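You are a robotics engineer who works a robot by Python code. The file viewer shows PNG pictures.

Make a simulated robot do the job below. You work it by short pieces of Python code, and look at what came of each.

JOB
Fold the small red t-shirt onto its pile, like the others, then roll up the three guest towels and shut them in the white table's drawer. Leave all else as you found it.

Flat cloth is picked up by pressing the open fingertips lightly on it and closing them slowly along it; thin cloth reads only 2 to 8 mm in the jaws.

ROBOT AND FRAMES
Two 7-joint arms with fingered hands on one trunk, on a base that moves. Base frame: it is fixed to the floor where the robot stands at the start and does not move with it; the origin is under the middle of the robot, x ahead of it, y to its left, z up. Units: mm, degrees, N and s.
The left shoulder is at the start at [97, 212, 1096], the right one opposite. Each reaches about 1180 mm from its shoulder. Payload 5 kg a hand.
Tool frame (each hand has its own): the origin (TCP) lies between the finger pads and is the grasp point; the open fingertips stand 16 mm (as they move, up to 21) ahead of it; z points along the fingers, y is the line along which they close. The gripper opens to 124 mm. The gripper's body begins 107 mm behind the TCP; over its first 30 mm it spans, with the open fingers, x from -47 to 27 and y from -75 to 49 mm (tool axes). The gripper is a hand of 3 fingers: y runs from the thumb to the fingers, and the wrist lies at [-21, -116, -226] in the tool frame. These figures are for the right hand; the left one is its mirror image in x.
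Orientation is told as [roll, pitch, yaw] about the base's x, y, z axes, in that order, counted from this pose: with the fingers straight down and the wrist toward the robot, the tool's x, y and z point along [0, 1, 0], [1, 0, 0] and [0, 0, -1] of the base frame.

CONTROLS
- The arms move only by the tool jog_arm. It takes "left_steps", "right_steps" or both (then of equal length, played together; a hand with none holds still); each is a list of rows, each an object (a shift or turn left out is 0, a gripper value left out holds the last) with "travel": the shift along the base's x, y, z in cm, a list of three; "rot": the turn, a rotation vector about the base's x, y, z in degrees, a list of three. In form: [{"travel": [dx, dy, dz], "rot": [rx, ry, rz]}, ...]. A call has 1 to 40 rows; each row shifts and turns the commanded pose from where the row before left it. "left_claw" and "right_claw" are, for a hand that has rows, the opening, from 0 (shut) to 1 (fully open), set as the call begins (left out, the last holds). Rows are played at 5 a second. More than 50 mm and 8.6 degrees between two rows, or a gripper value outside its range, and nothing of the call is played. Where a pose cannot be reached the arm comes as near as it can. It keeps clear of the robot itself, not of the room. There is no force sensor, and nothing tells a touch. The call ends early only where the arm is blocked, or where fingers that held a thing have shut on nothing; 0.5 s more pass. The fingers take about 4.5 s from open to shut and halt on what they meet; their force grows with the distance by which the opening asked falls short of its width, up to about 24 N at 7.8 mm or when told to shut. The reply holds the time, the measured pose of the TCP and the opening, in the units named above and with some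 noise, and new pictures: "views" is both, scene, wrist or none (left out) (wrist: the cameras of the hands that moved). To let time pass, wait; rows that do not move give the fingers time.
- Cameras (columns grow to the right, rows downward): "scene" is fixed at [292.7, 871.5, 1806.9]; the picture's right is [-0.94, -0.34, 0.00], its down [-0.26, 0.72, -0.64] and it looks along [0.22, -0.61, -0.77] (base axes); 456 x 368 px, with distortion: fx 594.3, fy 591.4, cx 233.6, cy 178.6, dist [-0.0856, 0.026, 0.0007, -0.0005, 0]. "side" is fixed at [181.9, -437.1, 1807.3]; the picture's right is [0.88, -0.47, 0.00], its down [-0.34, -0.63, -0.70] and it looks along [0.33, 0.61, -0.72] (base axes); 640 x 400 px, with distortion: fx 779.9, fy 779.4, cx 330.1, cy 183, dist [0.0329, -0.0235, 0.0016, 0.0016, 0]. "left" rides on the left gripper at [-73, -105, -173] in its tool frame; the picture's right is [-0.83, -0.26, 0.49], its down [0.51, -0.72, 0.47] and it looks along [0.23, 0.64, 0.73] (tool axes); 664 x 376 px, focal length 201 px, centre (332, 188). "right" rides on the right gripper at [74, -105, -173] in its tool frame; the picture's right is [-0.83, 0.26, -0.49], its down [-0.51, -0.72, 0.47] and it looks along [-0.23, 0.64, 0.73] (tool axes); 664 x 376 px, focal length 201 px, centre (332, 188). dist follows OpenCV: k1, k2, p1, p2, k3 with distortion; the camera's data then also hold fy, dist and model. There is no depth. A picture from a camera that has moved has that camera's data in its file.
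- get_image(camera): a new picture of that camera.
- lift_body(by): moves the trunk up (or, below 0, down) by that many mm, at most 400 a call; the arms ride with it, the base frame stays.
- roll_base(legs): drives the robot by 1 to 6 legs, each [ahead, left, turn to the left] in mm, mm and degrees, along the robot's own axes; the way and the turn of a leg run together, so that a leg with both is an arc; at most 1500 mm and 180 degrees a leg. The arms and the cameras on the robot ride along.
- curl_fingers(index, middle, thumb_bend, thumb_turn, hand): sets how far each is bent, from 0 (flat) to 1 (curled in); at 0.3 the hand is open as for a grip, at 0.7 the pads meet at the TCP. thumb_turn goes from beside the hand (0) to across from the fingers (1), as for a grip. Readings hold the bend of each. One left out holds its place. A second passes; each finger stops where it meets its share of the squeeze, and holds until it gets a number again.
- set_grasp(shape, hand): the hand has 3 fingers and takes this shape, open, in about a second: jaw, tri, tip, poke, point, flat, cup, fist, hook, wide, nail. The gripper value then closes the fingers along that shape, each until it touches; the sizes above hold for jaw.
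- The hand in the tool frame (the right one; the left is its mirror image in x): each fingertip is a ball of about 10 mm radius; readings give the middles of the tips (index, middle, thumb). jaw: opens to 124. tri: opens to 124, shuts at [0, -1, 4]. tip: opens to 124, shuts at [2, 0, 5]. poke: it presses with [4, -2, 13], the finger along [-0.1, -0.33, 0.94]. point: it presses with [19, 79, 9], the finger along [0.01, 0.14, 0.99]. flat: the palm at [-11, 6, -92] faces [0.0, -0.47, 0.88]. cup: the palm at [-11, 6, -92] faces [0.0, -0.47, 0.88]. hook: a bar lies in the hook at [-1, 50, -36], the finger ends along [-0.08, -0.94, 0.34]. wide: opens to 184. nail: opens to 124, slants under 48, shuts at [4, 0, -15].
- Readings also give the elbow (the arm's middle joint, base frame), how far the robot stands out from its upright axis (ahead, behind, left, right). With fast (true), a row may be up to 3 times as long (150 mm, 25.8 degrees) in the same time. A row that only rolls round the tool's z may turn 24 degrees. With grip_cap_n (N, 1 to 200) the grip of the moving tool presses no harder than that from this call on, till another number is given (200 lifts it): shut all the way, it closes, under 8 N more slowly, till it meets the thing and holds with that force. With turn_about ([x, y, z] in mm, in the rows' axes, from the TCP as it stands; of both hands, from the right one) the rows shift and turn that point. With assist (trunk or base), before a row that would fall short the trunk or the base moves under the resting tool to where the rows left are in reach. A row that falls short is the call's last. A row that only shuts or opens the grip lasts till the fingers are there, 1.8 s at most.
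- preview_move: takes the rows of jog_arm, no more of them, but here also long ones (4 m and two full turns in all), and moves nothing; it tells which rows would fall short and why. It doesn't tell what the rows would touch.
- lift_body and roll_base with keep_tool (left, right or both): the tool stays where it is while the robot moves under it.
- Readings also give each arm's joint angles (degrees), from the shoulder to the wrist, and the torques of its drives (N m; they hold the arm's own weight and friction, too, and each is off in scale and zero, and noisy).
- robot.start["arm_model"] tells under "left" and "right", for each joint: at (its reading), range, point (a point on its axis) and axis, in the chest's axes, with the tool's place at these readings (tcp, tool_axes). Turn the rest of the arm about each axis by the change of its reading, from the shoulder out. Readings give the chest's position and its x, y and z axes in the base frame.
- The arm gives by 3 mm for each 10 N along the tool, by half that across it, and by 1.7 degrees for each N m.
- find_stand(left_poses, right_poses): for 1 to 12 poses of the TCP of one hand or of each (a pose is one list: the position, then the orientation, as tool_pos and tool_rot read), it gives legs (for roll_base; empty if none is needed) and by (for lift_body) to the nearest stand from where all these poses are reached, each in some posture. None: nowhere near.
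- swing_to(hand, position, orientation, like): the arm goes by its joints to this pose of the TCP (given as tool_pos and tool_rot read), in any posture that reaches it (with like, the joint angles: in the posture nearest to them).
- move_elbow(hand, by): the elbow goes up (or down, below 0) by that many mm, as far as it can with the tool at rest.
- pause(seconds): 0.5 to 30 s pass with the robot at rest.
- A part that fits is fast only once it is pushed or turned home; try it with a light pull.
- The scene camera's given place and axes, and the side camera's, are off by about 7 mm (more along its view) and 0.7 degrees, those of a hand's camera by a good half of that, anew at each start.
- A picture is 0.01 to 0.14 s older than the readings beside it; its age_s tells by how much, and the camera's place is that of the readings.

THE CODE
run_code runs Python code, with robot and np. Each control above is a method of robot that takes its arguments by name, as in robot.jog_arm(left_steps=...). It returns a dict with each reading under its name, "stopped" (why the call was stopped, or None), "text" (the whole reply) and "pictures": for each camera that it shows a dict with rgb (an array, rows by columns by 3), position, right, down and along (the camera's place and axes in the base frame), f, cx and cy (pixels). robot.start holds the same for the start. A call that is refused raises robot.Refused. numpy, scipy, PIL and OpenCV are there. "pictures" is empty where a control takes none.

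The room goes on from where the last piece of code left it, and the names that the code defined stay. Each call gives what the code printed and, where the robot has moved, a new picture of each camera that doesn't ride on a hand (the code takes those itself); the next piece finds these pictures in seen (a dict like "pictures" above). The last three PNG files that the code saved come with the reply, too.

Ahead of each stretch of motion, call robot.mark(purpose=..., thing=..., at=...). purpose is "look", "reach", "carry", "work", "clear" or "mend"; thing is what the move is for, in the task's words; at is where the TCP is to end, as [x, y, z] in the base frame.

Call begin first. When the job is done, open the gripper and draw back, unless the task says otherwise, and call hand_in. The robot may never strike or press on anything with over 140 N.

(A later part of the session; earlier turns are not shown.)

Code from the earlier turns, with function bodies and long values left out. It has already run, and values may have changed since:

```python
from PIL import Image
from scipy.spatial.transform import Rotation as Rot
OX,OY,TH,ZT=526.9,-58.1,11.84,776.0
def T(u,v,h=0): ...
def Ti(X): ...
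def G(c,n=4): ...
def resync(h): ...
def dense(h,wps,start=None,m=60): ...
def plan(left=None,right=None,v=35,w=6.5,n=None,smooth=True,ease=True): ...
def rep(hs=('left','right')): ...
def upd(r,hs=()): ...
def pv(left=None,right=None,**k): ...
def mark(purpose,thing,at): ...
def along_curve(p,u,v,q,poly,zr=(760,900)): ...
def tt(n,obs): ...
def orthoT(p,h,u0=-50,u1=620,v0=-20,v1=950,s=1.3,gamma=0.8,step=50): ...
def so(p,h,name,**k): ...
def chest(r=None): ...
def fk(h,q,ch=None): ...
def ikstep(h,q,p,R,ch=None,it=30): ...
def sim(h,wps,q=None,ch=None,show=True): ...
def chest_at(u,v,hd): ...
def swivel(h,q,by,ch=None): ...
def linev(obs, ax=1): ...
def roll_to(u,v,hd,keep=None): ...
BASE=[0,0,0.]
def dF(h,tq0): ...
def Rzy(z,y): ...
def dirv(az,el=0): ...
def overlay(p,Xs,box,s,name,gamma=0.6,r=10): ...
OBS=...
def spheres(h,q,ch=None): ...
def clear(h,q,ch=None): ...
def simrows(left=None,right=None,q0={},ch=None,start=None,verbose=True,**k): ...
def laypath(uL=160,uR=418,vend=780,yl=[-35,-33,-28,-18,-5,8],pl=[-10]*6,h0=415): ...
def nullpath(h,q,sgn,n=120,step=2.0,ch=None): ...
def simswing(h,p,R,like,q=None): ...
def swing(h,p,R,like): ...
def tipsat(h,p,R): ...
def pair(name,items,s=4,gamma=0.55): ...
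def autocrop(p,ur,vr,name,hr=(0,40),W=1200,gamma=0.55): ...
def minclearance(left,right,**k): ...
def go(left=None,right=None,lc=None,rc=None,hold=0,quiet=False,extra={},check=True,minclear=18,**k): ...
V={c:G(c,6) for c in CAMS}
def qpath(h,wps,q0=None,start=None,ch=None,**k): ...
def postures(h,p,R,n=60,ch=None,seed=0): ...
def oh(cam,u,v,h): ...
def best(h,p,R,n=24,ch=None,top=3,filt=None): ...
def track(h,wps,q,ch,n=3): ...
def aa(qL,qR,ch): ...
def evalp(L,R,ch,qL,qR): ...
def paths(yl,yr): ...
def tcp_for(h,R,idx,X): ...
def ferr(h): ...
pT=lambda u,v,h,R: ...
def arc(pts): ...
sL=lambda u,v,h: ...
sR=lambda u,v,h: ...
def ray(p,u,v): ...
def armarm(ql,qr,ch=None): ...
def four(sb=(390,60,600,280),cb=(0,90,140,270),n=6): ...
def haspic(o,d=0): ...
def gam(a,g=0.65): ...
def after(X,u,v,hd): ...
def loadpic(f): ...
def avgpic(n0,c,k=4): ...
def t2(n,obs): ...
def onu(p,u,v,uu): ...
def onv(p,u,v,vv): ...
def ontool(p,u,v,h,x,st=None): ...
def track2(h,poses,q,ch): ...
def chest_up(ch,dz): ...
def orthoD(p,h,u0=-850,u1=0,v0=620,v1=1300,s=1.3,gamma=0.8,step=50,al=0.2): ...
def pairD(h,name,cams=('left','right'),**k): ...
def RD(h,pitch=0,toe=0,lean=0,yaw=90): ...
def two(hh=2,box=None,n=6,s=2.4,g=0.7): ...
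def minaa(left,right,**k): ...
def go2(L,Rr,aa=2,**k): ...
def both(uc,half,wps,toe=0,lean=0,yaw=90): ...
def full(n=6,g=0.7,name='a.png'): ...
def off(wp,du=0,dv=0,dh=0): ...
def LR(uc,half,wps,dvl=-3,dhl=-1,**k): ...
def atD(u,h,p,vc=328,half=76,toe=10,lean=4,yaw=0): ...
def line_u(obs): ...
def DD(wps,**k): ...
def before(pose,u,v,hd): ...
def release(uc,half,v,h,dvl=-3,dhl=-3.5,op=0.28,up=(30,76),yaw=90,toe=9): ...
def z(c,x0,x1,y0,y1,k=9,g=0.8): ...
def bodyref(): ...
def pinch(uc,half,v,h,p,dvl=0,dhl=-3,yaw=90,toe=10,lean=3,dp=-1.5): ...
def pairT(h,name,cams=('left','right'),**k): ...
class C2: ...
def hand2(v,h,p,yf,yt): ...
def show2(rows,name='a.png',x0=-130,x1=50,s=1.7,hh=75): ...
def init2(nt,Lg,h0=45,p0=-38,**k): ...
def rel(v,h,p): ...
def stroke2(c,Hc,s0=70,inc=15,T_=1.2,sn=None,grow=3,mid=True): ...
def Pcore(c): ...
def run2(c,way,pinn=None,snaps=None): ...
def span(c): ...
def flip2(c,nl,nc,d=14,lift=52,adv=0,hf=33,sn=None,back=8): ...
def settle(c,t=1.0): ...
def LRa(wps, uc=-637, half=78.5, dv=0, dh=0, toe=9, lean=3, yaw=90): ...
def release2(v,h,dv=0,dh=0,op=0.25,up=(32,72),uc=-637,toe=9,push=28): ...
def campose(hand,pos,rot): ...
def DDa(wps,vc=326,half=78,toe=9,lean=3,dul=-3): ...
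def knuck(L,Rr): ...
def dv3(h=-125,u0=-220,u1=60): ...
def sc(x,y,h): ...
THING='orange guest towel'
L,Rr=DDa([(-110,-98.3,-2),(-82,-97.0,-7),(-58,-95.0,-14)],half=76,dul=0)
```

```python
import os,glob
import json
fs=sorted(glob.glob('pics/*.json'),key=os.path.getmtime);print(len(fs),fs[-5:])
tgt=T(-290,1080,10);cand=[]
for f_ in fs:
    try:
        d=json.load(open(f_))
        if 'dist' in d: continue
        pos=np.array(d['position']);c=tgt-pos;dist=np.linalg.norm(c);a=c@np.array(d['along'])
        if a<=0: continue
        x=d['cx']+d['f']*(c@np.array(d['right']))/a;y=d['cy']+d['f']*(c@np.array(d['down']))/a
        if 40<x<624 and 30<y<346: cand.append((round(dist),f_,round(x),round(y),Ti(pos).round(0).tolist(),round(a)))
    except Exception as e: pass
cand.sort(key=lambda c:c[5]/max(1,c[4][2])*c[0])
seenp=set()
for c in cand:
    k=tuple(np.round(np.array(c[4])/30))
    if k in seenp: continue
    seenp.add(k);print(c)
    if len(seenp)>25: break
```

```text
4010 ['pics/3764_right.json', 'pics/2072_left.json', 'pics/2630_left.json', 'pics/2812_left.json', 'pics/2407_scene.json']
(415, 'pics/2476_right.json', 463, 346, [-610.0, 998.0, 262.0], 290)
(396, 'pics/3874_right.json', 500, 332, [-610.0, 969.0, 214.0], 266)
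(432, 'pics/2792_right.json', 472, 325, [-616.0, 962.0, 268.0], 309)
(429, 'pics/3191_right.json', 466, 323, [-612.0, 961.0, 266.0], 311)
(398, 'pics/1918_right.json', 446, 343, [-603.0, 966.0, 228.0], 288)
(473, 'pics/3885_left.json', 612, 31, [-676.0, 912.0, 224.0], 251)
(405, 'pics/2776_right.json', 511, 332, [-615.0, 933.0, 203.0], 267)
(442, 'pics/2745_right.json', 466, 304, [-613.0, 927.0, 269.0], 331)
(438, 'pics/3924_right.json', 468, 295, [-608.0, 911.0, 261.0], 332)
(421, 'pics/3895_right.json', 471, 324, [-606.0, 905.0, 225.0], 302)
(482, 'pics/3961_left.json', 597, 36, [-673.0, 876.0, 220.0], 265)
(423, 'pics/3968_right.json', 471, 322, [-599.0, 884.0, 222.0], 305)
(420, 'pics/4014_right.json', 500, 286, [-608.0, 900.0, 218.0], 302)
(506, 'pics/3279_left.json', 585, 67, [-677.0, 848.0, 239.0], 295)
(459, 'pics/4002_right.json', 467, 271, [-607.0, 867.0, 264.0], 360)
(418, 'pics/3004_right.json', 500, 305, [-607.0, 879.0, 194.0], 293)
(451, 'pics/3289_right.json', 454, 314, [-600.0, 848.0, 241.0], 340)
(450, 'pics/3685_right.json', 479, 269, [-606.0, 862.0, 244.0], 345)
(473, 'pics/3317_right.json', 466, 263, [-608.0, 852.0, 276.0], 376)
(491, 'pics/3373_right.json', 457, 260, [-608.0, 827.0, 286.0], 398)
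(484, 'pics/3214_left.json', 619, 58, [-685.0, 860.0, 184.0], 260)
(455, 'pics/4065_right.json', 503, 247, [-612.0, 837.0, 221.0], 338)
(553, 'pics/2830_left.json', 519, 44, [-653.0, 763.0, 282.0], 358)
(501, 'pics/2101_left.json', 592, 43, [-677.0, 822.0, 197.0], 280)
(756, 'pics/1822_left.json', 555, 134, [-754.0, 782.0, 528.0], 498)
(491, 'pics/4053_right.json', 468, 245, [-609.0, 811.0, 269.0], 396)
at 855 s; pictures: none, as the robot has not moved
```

```python
ims=[orthoD(loadpic(f_),12,u0=-480,u1=-100,v0=900,v1=1280,s=2.0,gamma=0.7) for f_ in ['pics/2476_right.json','pics/4053_right.json','pics/1822_left.json','pics/4014_right.json']]
Image.fromarray(np.vstack([np.hstack(ims[:2]),np.hstack(ims[2:])])).save('a.png')
OBS_t=OBS.pop('towels')
for hd in (88,75,66):
    print('--- heading',hd)
    # carry pose before the turn
    Lc,Rc_=DDa([(-66,-75,-10),(-110,0,-6),(-150,130,-2)],half=80,dul=0,toe=10,vc=335)
    q1,st=simrows(Lc,Rc_,v=30,verbose=(hd==88))
    ch=chest_at(-640,212,hd)
    x,y,h0=BASE;Rz=Rot.from_euler('z',hd+TH-h0,degrees=True).as_matrix()
    st2={h:(T(*after(st[h][0],-640,212,hd)),Rz@st[h][1]) for h in st}
    print({h:Ti(st2[h][0]).round(0) for h in st2})
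    L,Rr=both(-283,80,[(990,110,-2),(1020,20,-2)],toe=10,lean=2.3)
    q2,st3=simrows(L,Rr,q0=q1,ch=ch,start=st2,v=30)
    L,Rr=both(-283,80,[(990,200,-2),(860,400,-2,{'uc':-500}),(790,405,-2,{'uc':-637})],toe=10,lean=2.3)
    q3,st4=simrows(L,Rr,q0=q2,ch=ch,start=st3,v=30)
print({h:[j['range'] for j in robot.start['arm_model'][h]['joints']] if 'joints' in robot.start['arm_model'][h] else robot.start['arm_model'][h].keys() for h in ['left','right']})
```

```text
--- heading 88
left 10 rows err 0.0 clear (17, 'hand', 'table', 0) q [ 53.  40. -50. 113.  34. -70.  37.] elb [-595.  754.  262.] wr [-266.  469.  347.]
right 10 rows err 0.0 clear (17, 'hand', 'table', 0) q [ 54.  37. -54. 119.  20. -84.  61.] elb [-419. -203.  252.] wr [-266.  201.  350.]
  arm-arm (17, 'cam', 'cam', 9)
{'left': array([-701.,  882.,  127.]), 'right': array([-544.,  848.,  130.])}
left 17 rows err 0.0 clear (74, 'hand', 'desk', 16) q [ 66.  -6. -61.  58.  11. -62.  51.] elb [-758.  625.  262.] wr [-414.  904.  240.]
right 17 rows err 0.0 clear (74, 'hand', 'desk', 16) q [ 58.  48. -50.  73.  61. -43.   5.] elb [-80. 474. 320.] wr [-152.  904.  240.]
  arm-arm (13, 'cam', 'cam', 11)
left 24 rows err 0.2 clear (87, 'hand', 'desk', 0) q [  66.   31.  -31.  134.   42. -115.   49.] elb [-1068.   604.   306.] wr [-768.  674.  625.]
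right 24 rows err 0.2 clear (77, 'wrist', 'board1', 2) q [  82.   41.  -52.  132.   53. -100.   61.] elb [-123.  587.  419.] wr [-505.  674.  625.]
  arm-arm (13, 'cam', 'cam', 0)
--- heading 75
{'left': array([-548.,  878.,  127.]), 'right': array([-403.,  810.,  130.])}
left 14 rows err 0.0 clear (74, 'hand', 'desk', 13) q [ 63.   9. -55.  69.  11. -68.  56.] elb [-785.  661.  241.] wr [-414.  904.  240.]
right 14 rows err 0.0 clear (74, 'hand', 'desk', 13) q [ 67.  31. -55.  62.  60. -46.  -4.] elb [-123.  466.  303.] wr [-152.  904.  240.]
  arm-arm (13, 'cam', 'cam', 2)
left 24 rows err 0.4 clear (87, 'hand', 'desk', 0) q [  59.   47.  -22.  140.   49. -114.   57.] elb [-1101.   635.   334.] wr [-768.  674.  625.]
right 24 rows err 0.2 clear (77, 'wrist', 'board1', 2) q [ 85.  27. -58. 125.  51. -97.  56.] elb [-136.  549.  414.] wr [-505.  674.  625.]
  arm-arm (13, 'cam', 'cam', 0)
--- heading 66
{'left': array([-445.,  855.,  127.]), 'right': array([-313.,  766.,  130.])}
left 14 rows err 0.1 clear (74, 'hand', 'desk', 13) q [ 59.  19. -51.  77.  11. -70.  59.] elb [-801.  687.  233.] wr [-414.  904.  240.]
right 14 rows err 0.0 clear (74, 'hand', 'desk', 13) q [ 71.  19. -58.  53.  61. -46. -10.] elb [-159.  466.  307.] wr [-152.  904.  240.]
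  arm-arm (10, 'cam', 'cam', 2)
left 24 rows err 4.7 clear (87, 'hand', 'desk', 0) q [  48.   60.   -9.  144.   54. -110.   62.] elb [-1127.   646.   366.] wr [-769.  678.  625.]
right 24 rows err 0.2 clear (77, 'wrist', 'board1', 2) q [ 87.  17. -61. 120.  51. -95.  53.] elb [-147.  520.  415.] wr [-505.  674.  625.]
  arm-arm (13, 'cam', 'cam', 0)
{'left': dict_keys(['at', 'range', 'point', 'axis', 'slides', 'tcp', 'tool_axes']), 'right': dict_keys(['at', 'range', 'point', 'axis', 'slides', 'tcp', 'tool_axes'])}
at 855 s; pictures: a.png
```

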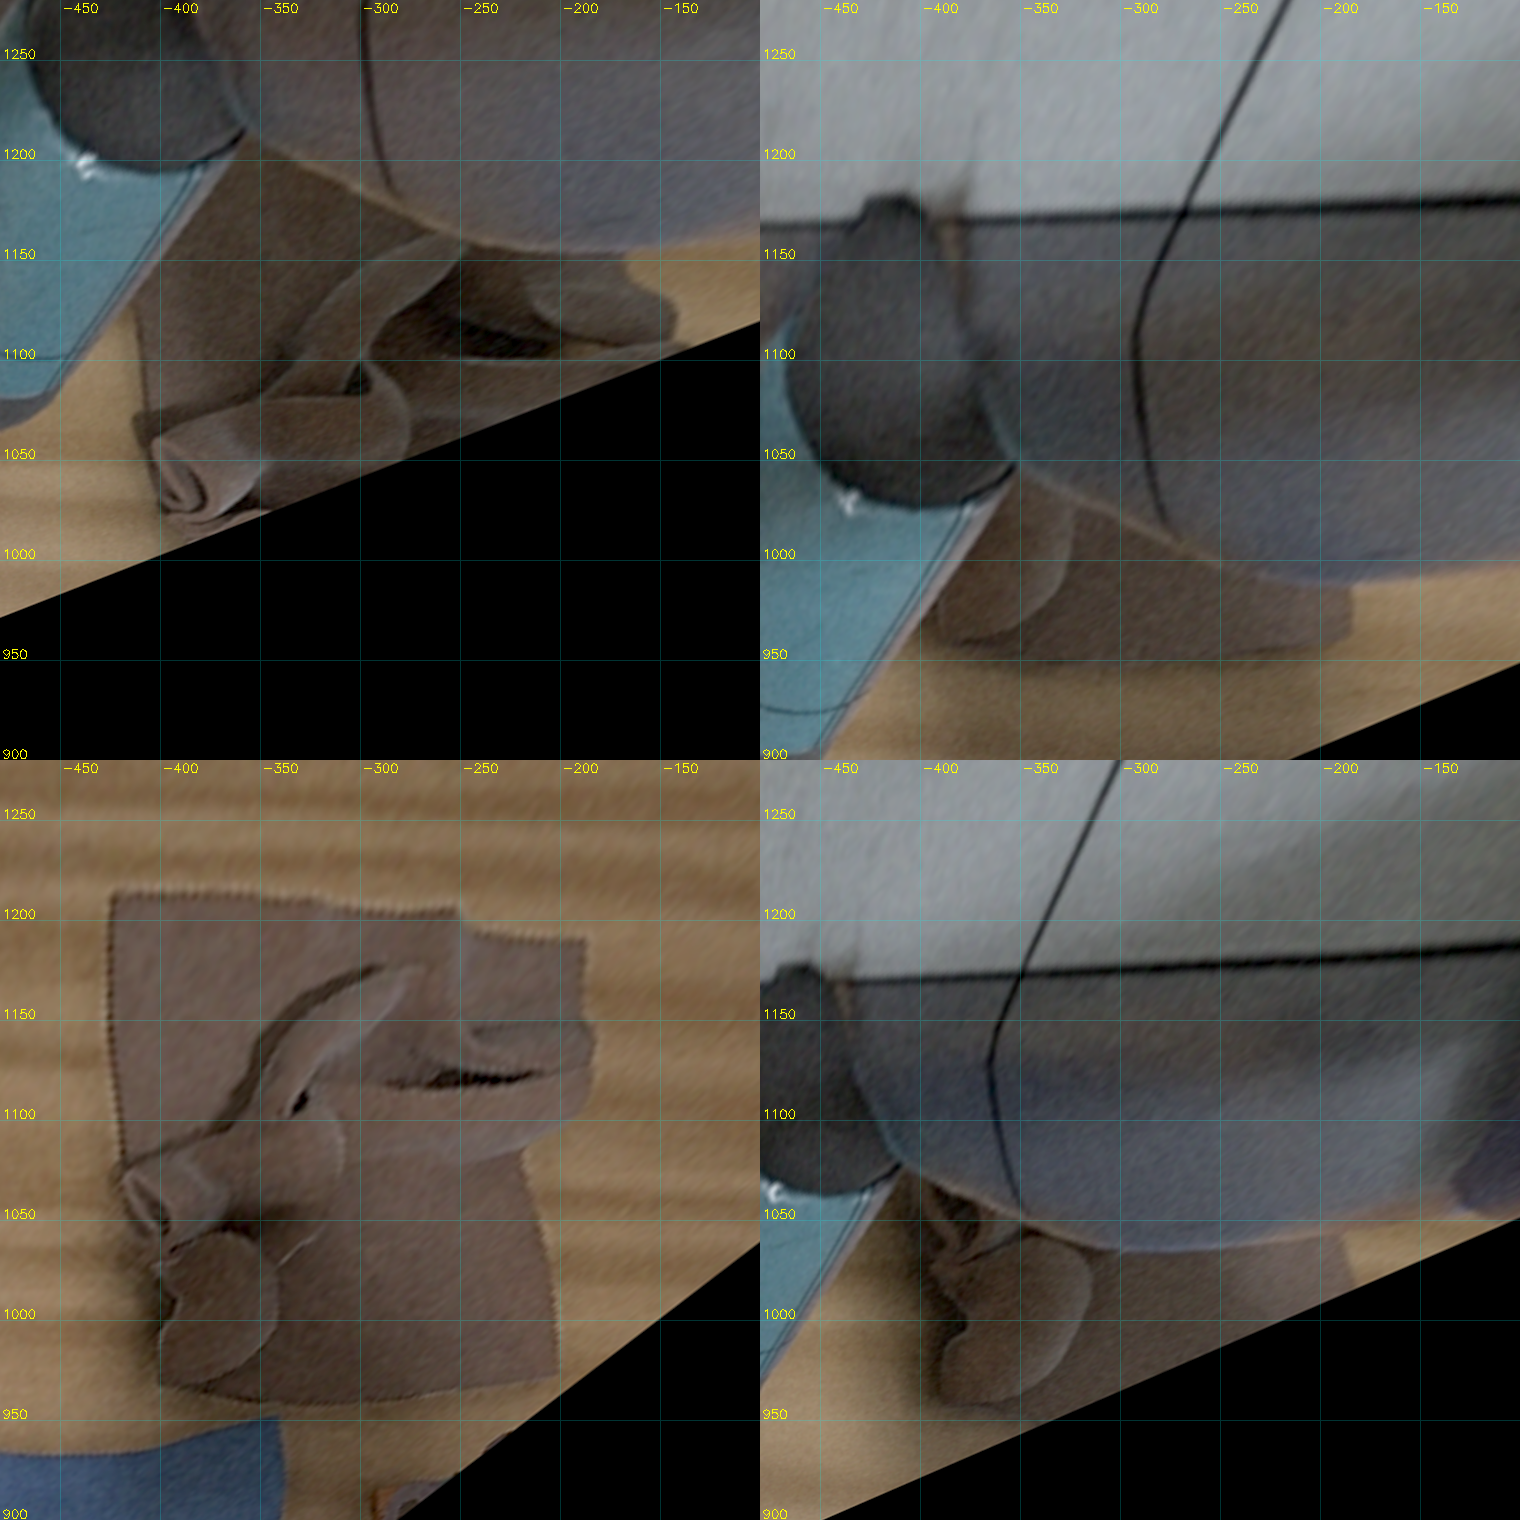

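```python
L,Rr=DDa([(-68,-86,-13),(-85,-50,-10),(-115,20,-6),(-150,130,-2)],half=80,dul=0,toe=10,vc=328)
mark('clear',THING,Rr[-1][0])
go2(L,Rr,aa=-10,v=26,lc=0.28,rc=0.28,minclear=12)
dv3(-112,u0=-220,u1=140)
Image.fromarray(np.vstack([np.array(Image.open('c.png').resize((1080,1200))),np.array(Image.fromarray(gam(V['side']['rgb'][270:400,170:365],0.6)).resize((1080,720),Image.BICUBIC))])).save('c.png')
print({h:robot.start['arm_model'][h]['range'] for h in ['left','right']})
```

```text
t 858.0 rows 11 clear (23, 'hand', 'table', 'left', 0)
left T [-150.2  407.8  127.6] base [296.2 310.2 903.6] rot [-2.8, -2.0, 1.9] err [-0.2 -0.2  0.3] 0.2 w 36.3 
   tips [[-9.1, 27.0, 3.7], [15.2, 27.1, 5.1], [-0.2, -28.3, 3.5]] tip h [125.3 122.7 123.1] 
   q [53.4, 38.8, -50.0, 113.4, 33.2, -71.0, 37.2] tq [27.29, 5.44, 19.47, 11.42, -0.26, 1.29, 0.18] elb [-204.9, 554.2, 1035.0]
right T [-151.3  248.4  129.6] base [327.8 154.  905.6] rot [3.2, -2.2, 22.1] err [-1.4  0.2 -0.4] 0.4 w 35.6 
   tips [[7.7, 26.5, 5.7], [-15.0, 27.5, 4.9], [1.1, -27.9, 3.5]] tip h [125.4 124.9 125.1] 
   q [53.4, 38.3, -54.4, 119.5, 20.4, -83.4, 61.2] tq [41.49, 11.69, 18.43, 13.09, -0.92, 0.78, -0.27] elb [157.9, -352.2, 1030.1]
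{'left': [[-66.0, 170.0], [-23.0, 147.0], [-147.0, 147.0], [2.0, 144.0], [-164.0, 164.0], [-115.0, 115.0], [-172.0, 172.0]], 'right': [[-66.0, 170.0], [-23.0, 147.0], [-147.0, 147.0], [2.0, 144.0], [-164.0, 164.0], [-115.0, 115.0], [-172.0, 172.0]]}
at 858 s; pictures: scene, side, a.png, b.png, c.png
```

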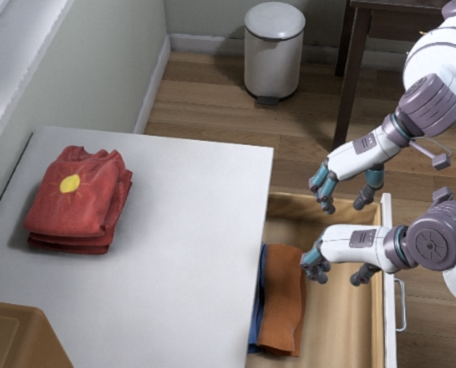

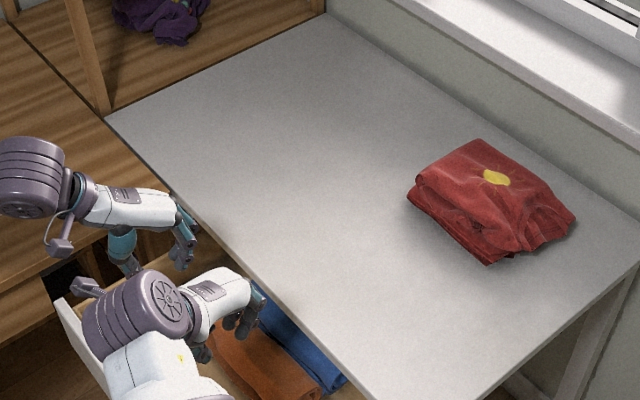

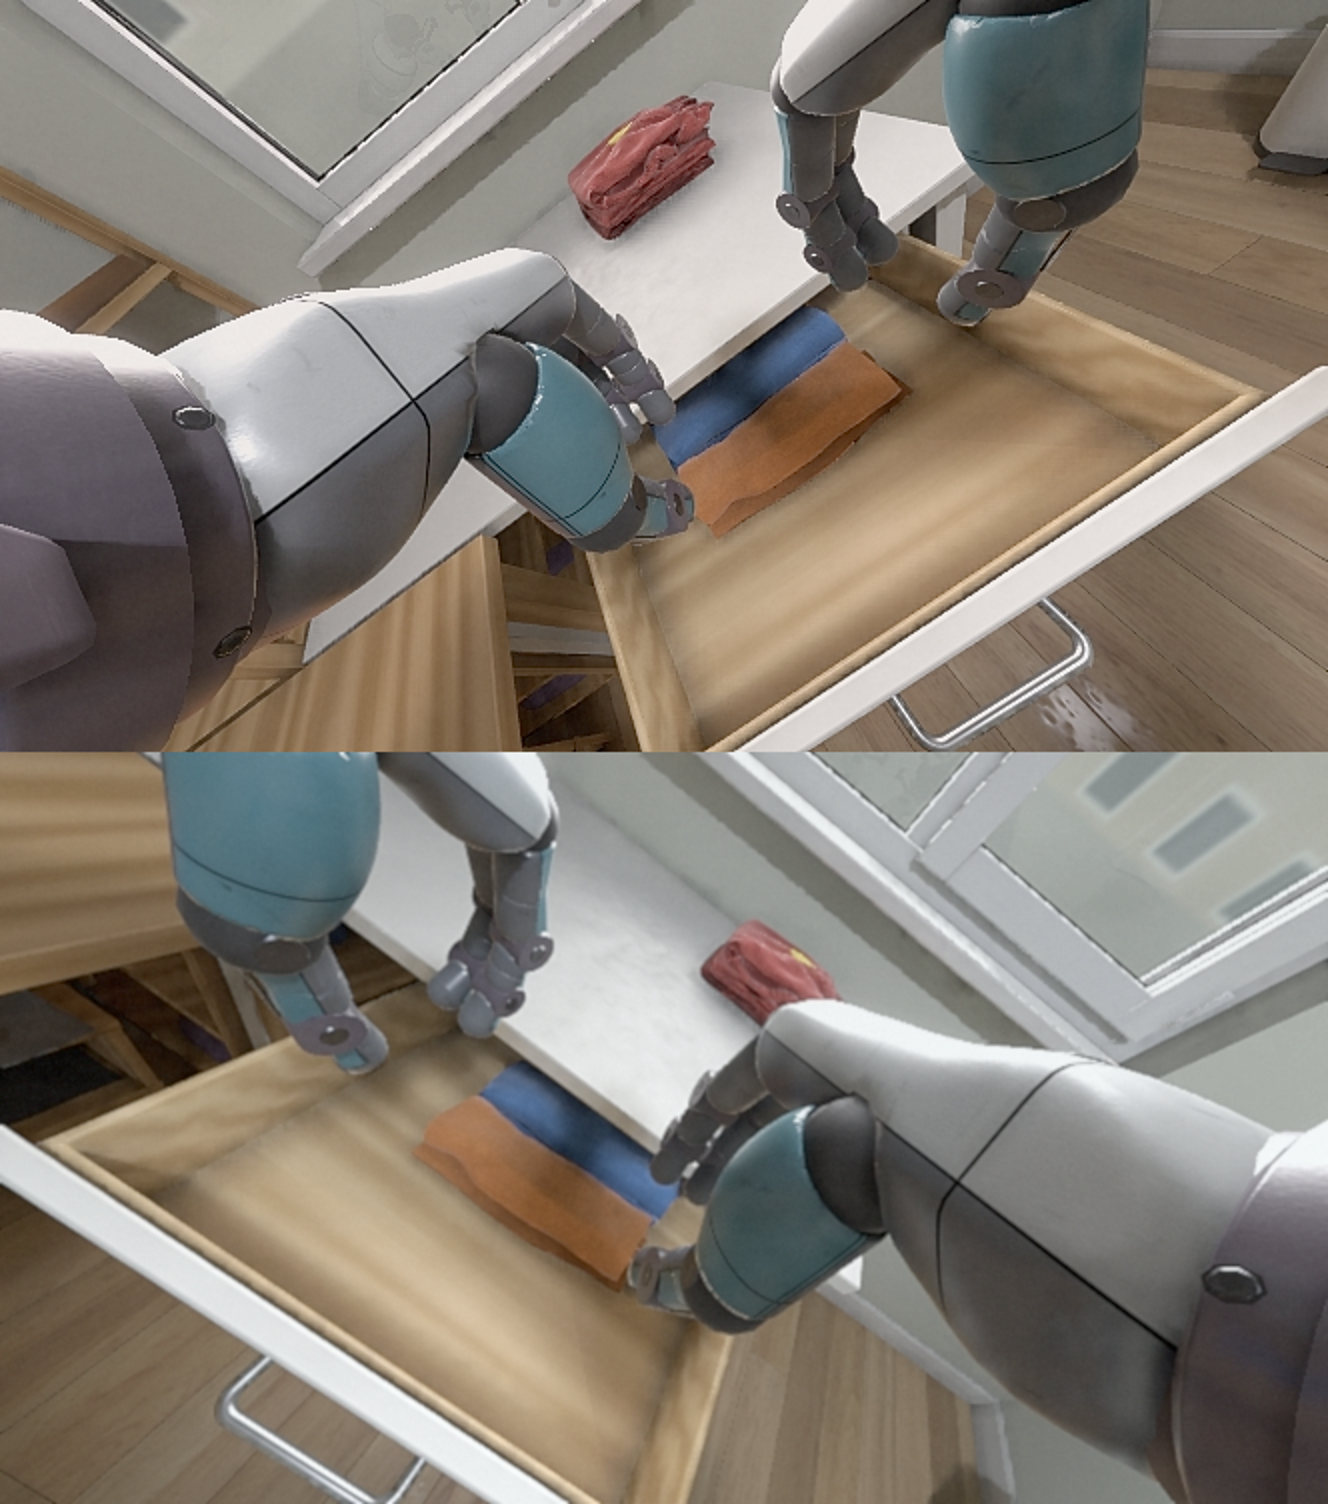

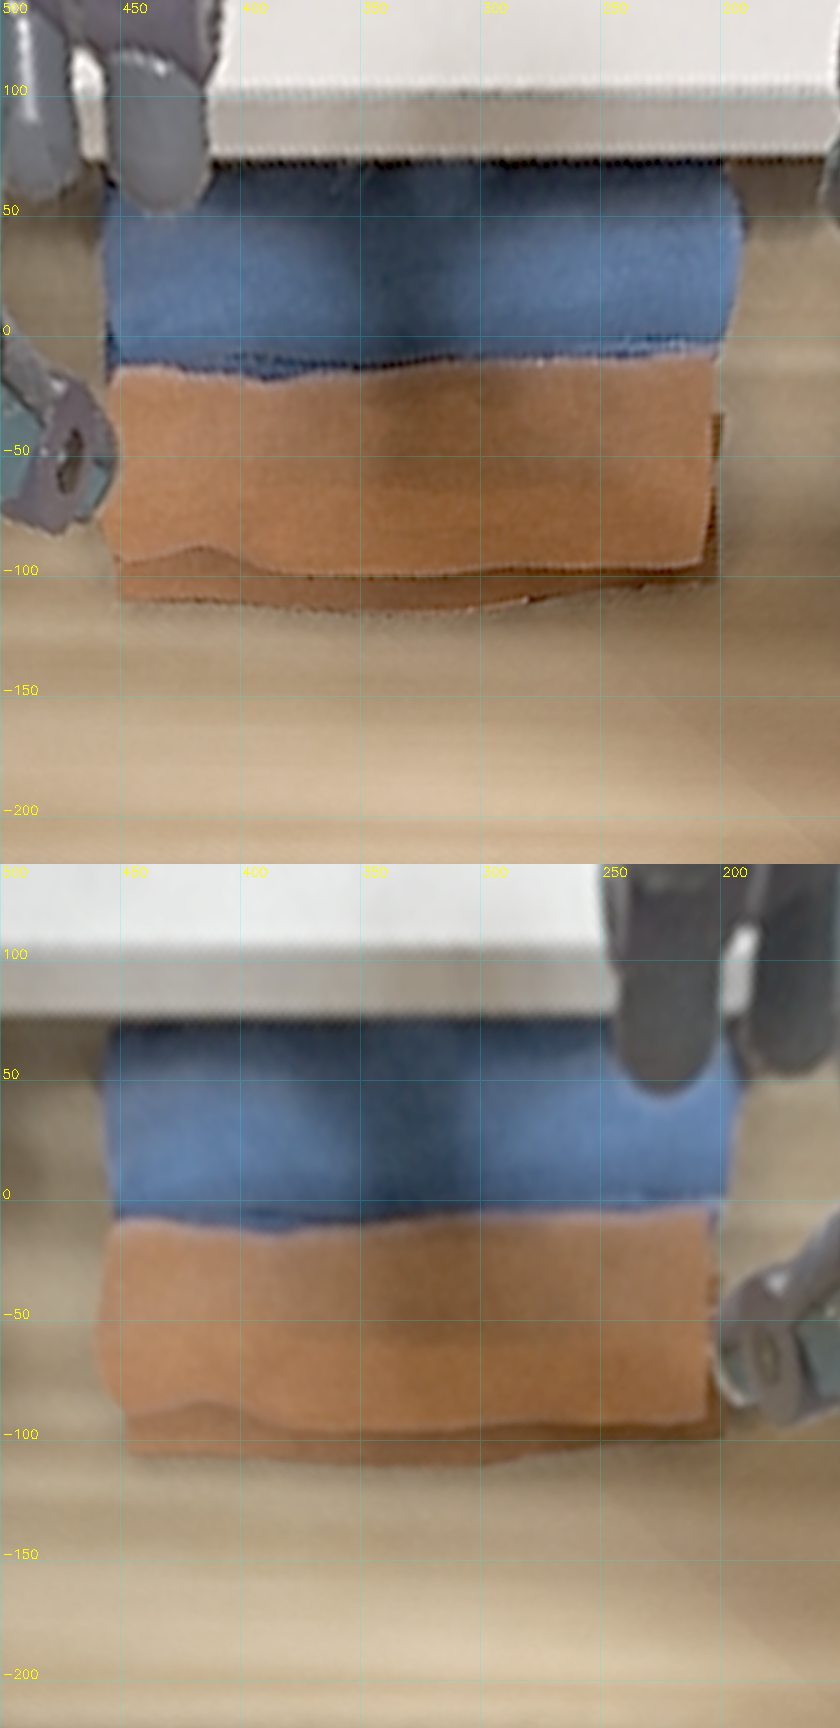

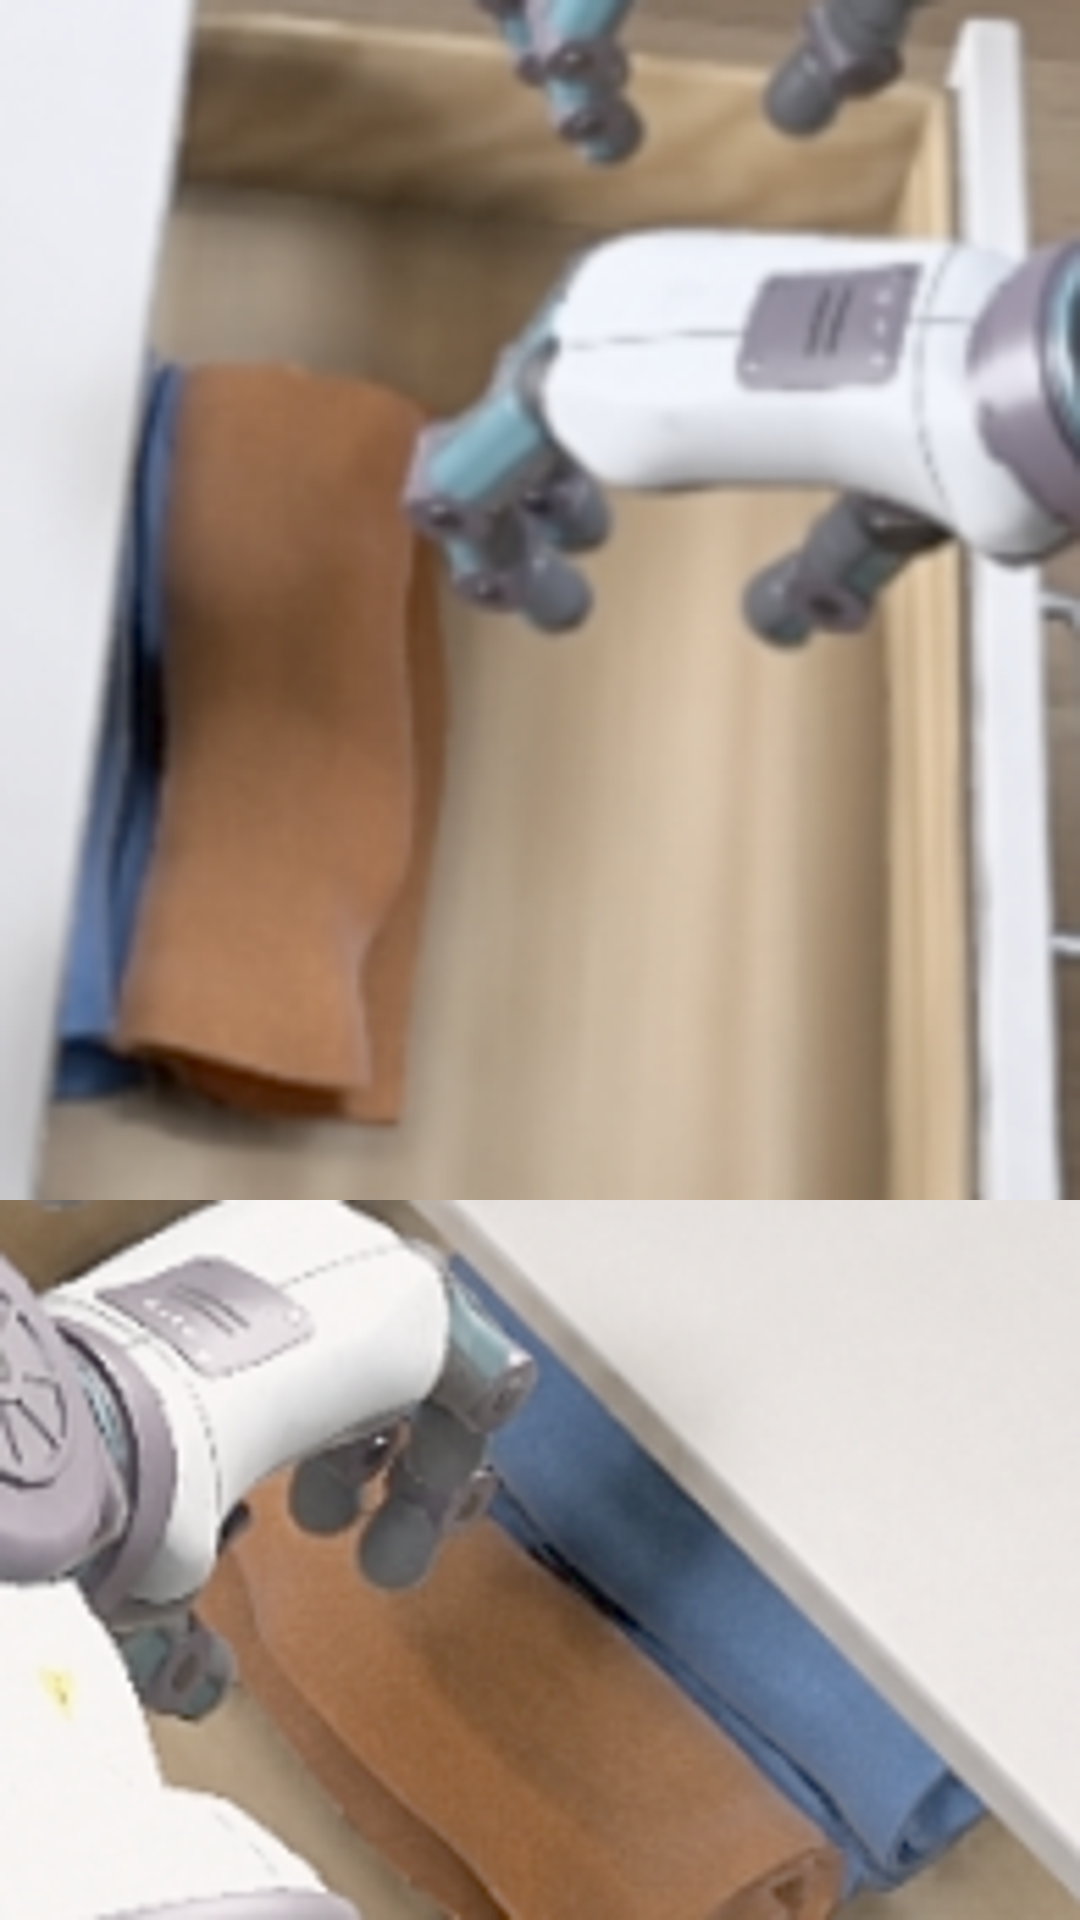

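```python
THING='taupe guest towel'
mark('reach',THING,T(-203,1000,110))
r=roll_to(-640,212,88)
print(r['stopped'])
full()
pairD(12,'b.png',u0=-520,u1=-100,v0=880,v1=1280,s=1.8,gamma=0.7)
```

```text
t 861.8 base [-144.8, 15.4, 100.7] [-642.  210.    0.] 88.9 chest [-148.0, 37.4, 1338.9] [[-0.1757, 0.942, -0.2859], [-0.9831, -0.1833, 0.0002], [-0.0522, 0.2811, 0.9583]] [750.0, 260.0, 580.0, 580.0]
left T [-704.1  879.5  127.5] base [-342.7  658.2  903.5] rot [-2.8, -2.0, 80.6] err [0. 0. 0.] 0.0 w 36.3 
   tips [[-9.1, 27.0, 3.7], [15.2, 27.1, 5.1], [-0.2, -28.3, 3.5]] tip h [125.2 122.6 123. ] 
   q [53.4, 38.8, -50.0, 113.4, 33.2, -70.9, 37.2] tq [28.04, 5.73, 19.0, 11.85, -0.26, 1.09, 0.15] elb [-680.0, 214.1, 1035.0]
right T [-547.8  847.8  130.5] base [-183.2  659.3  906.5] rot [3.2, -2.2, 100.9] err [0. 0. 0.] 0.0 w 35.6 
   tips [[7.7, 26.5, 5.7], [-15.0, 27.5, 4.9], [1.1, -27.9, 3.5]] tip h [126.3 125.8 126. ] 
   q [53.4, 38.3, -54.4, 119.4, 20.5, -83.4, 61.1] tq [41.78, 12.52, 17.65, 14.09, -0.97, 0.77, -0.22] elb [279.1, 394.0, 1030.8]
None
at 862 s; pictures: scene, side, a.png, b.png
```

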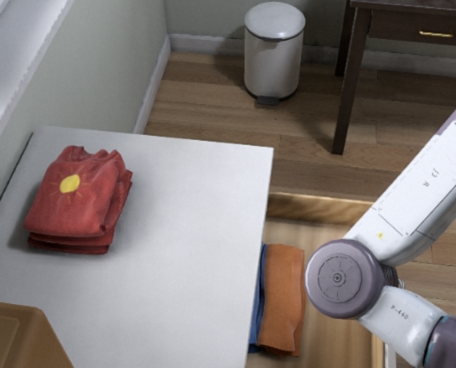

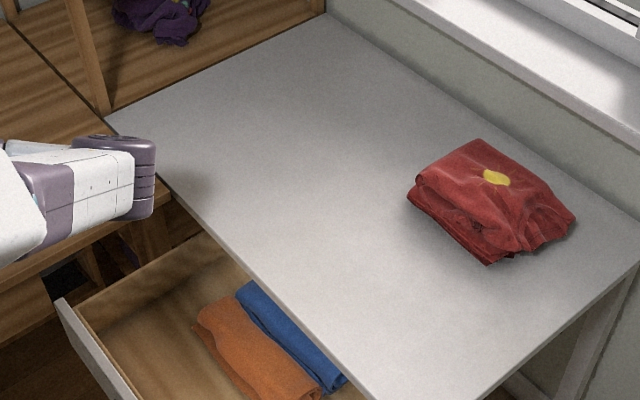

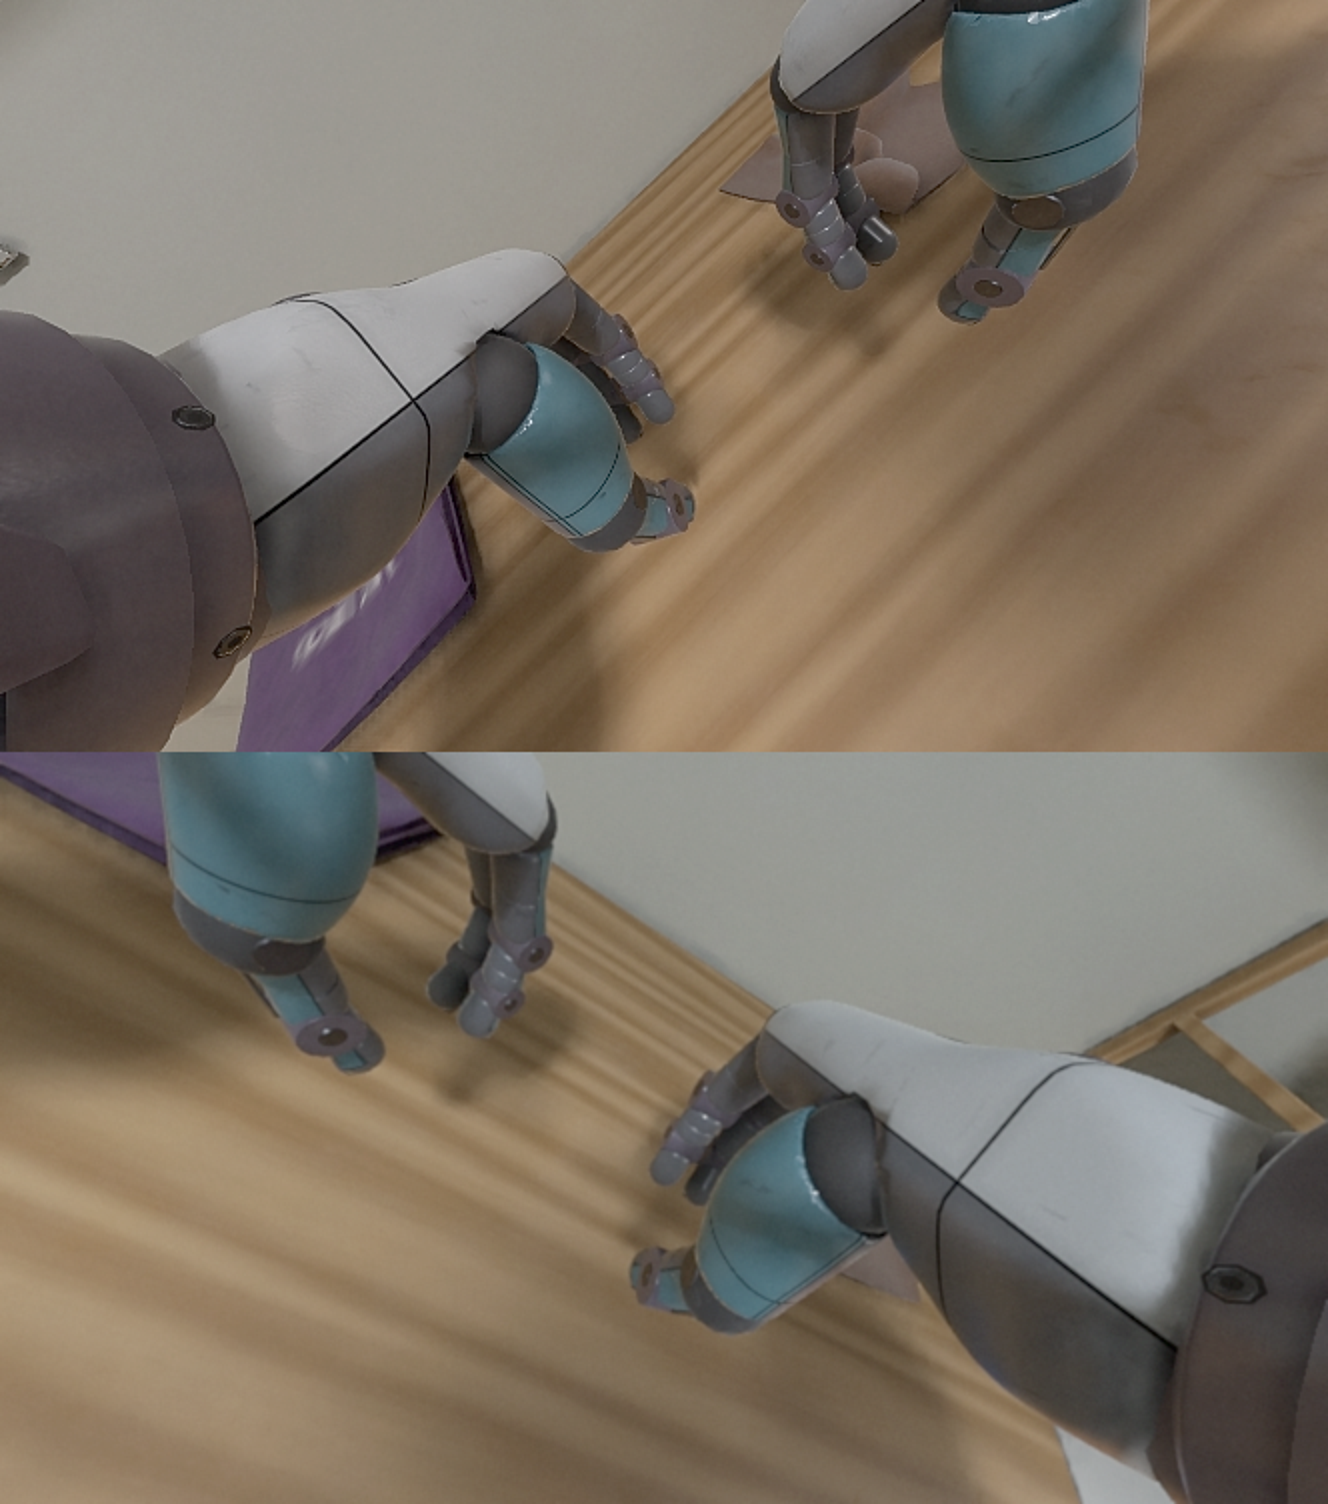

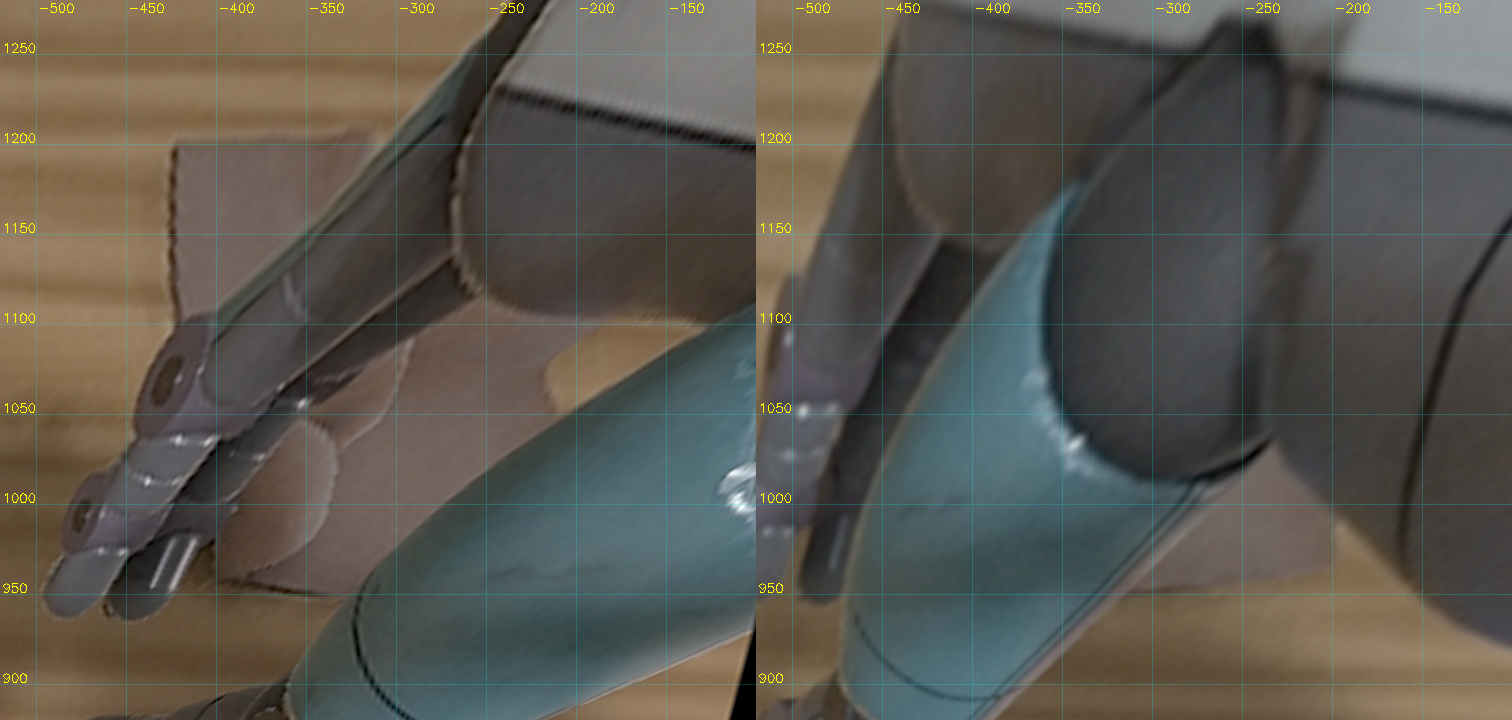

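```python
V['pleft'],V['pright']=V['left'],V['right']
L,Rr=both(-300,80,[(1005,100,-2)],toe=10,lean=2.3)
mark('reach',THING,Rr[-1][0])
go2(L,Rr,aa=-10,v=34)
full()
pairD(10,'b.png',u0=-480,u1=-130,v0=900,v1=1260,s=2.3,gamma=0.6)
```

```text
t 865.4 rows 13 clear (98, 'wrist', 'post', 'right', 12)
left T [-380.2 1005.3  100. ] base [-51.5 847.8 876. ] rot [-2.5, -2.0, 91.6] err [-0.3  0.3  0. ] 0.3 w 36.3 
   tips [[-9.1, 27.0, 3.7], [15.2, 27.1, 5.1], [-0.2, -28.3, 3.5]] tip h [97.6 95.2 95.5] 
   q [67.9, -2.1, -60.5, 69.9, 14.6, -71.9, 51.3] tq [36.15, -9.83, 14.86, 14.97, -0.54, 1.07, 0.07] elb [-381.8, 404.0, 1049.9]
right T [-220.4 1005.4   99.7] base [104.9 880.7 875.7] rot [2.3, -1.9, 111.8] err [-0.5  0.3 -0.3] 0.1 w 35.6 
   tips [[7.7, 26.5, 5.7], [-15.0, 27.5, 4.9], [1.1, -27.9, 3.5]] tip h [95.2 95.1 95.3] 
   q [59.6, 54.0, -48.6, 83.9, 59.2, -49.1, 12.3] tq [47.59, 26.19, 22.23, 10.33, 0.02, 1.35, -0.19] elb [380.2, 384.2, 1128.1]
at 865 s; pictures: scene, side, a.png, b.png
```

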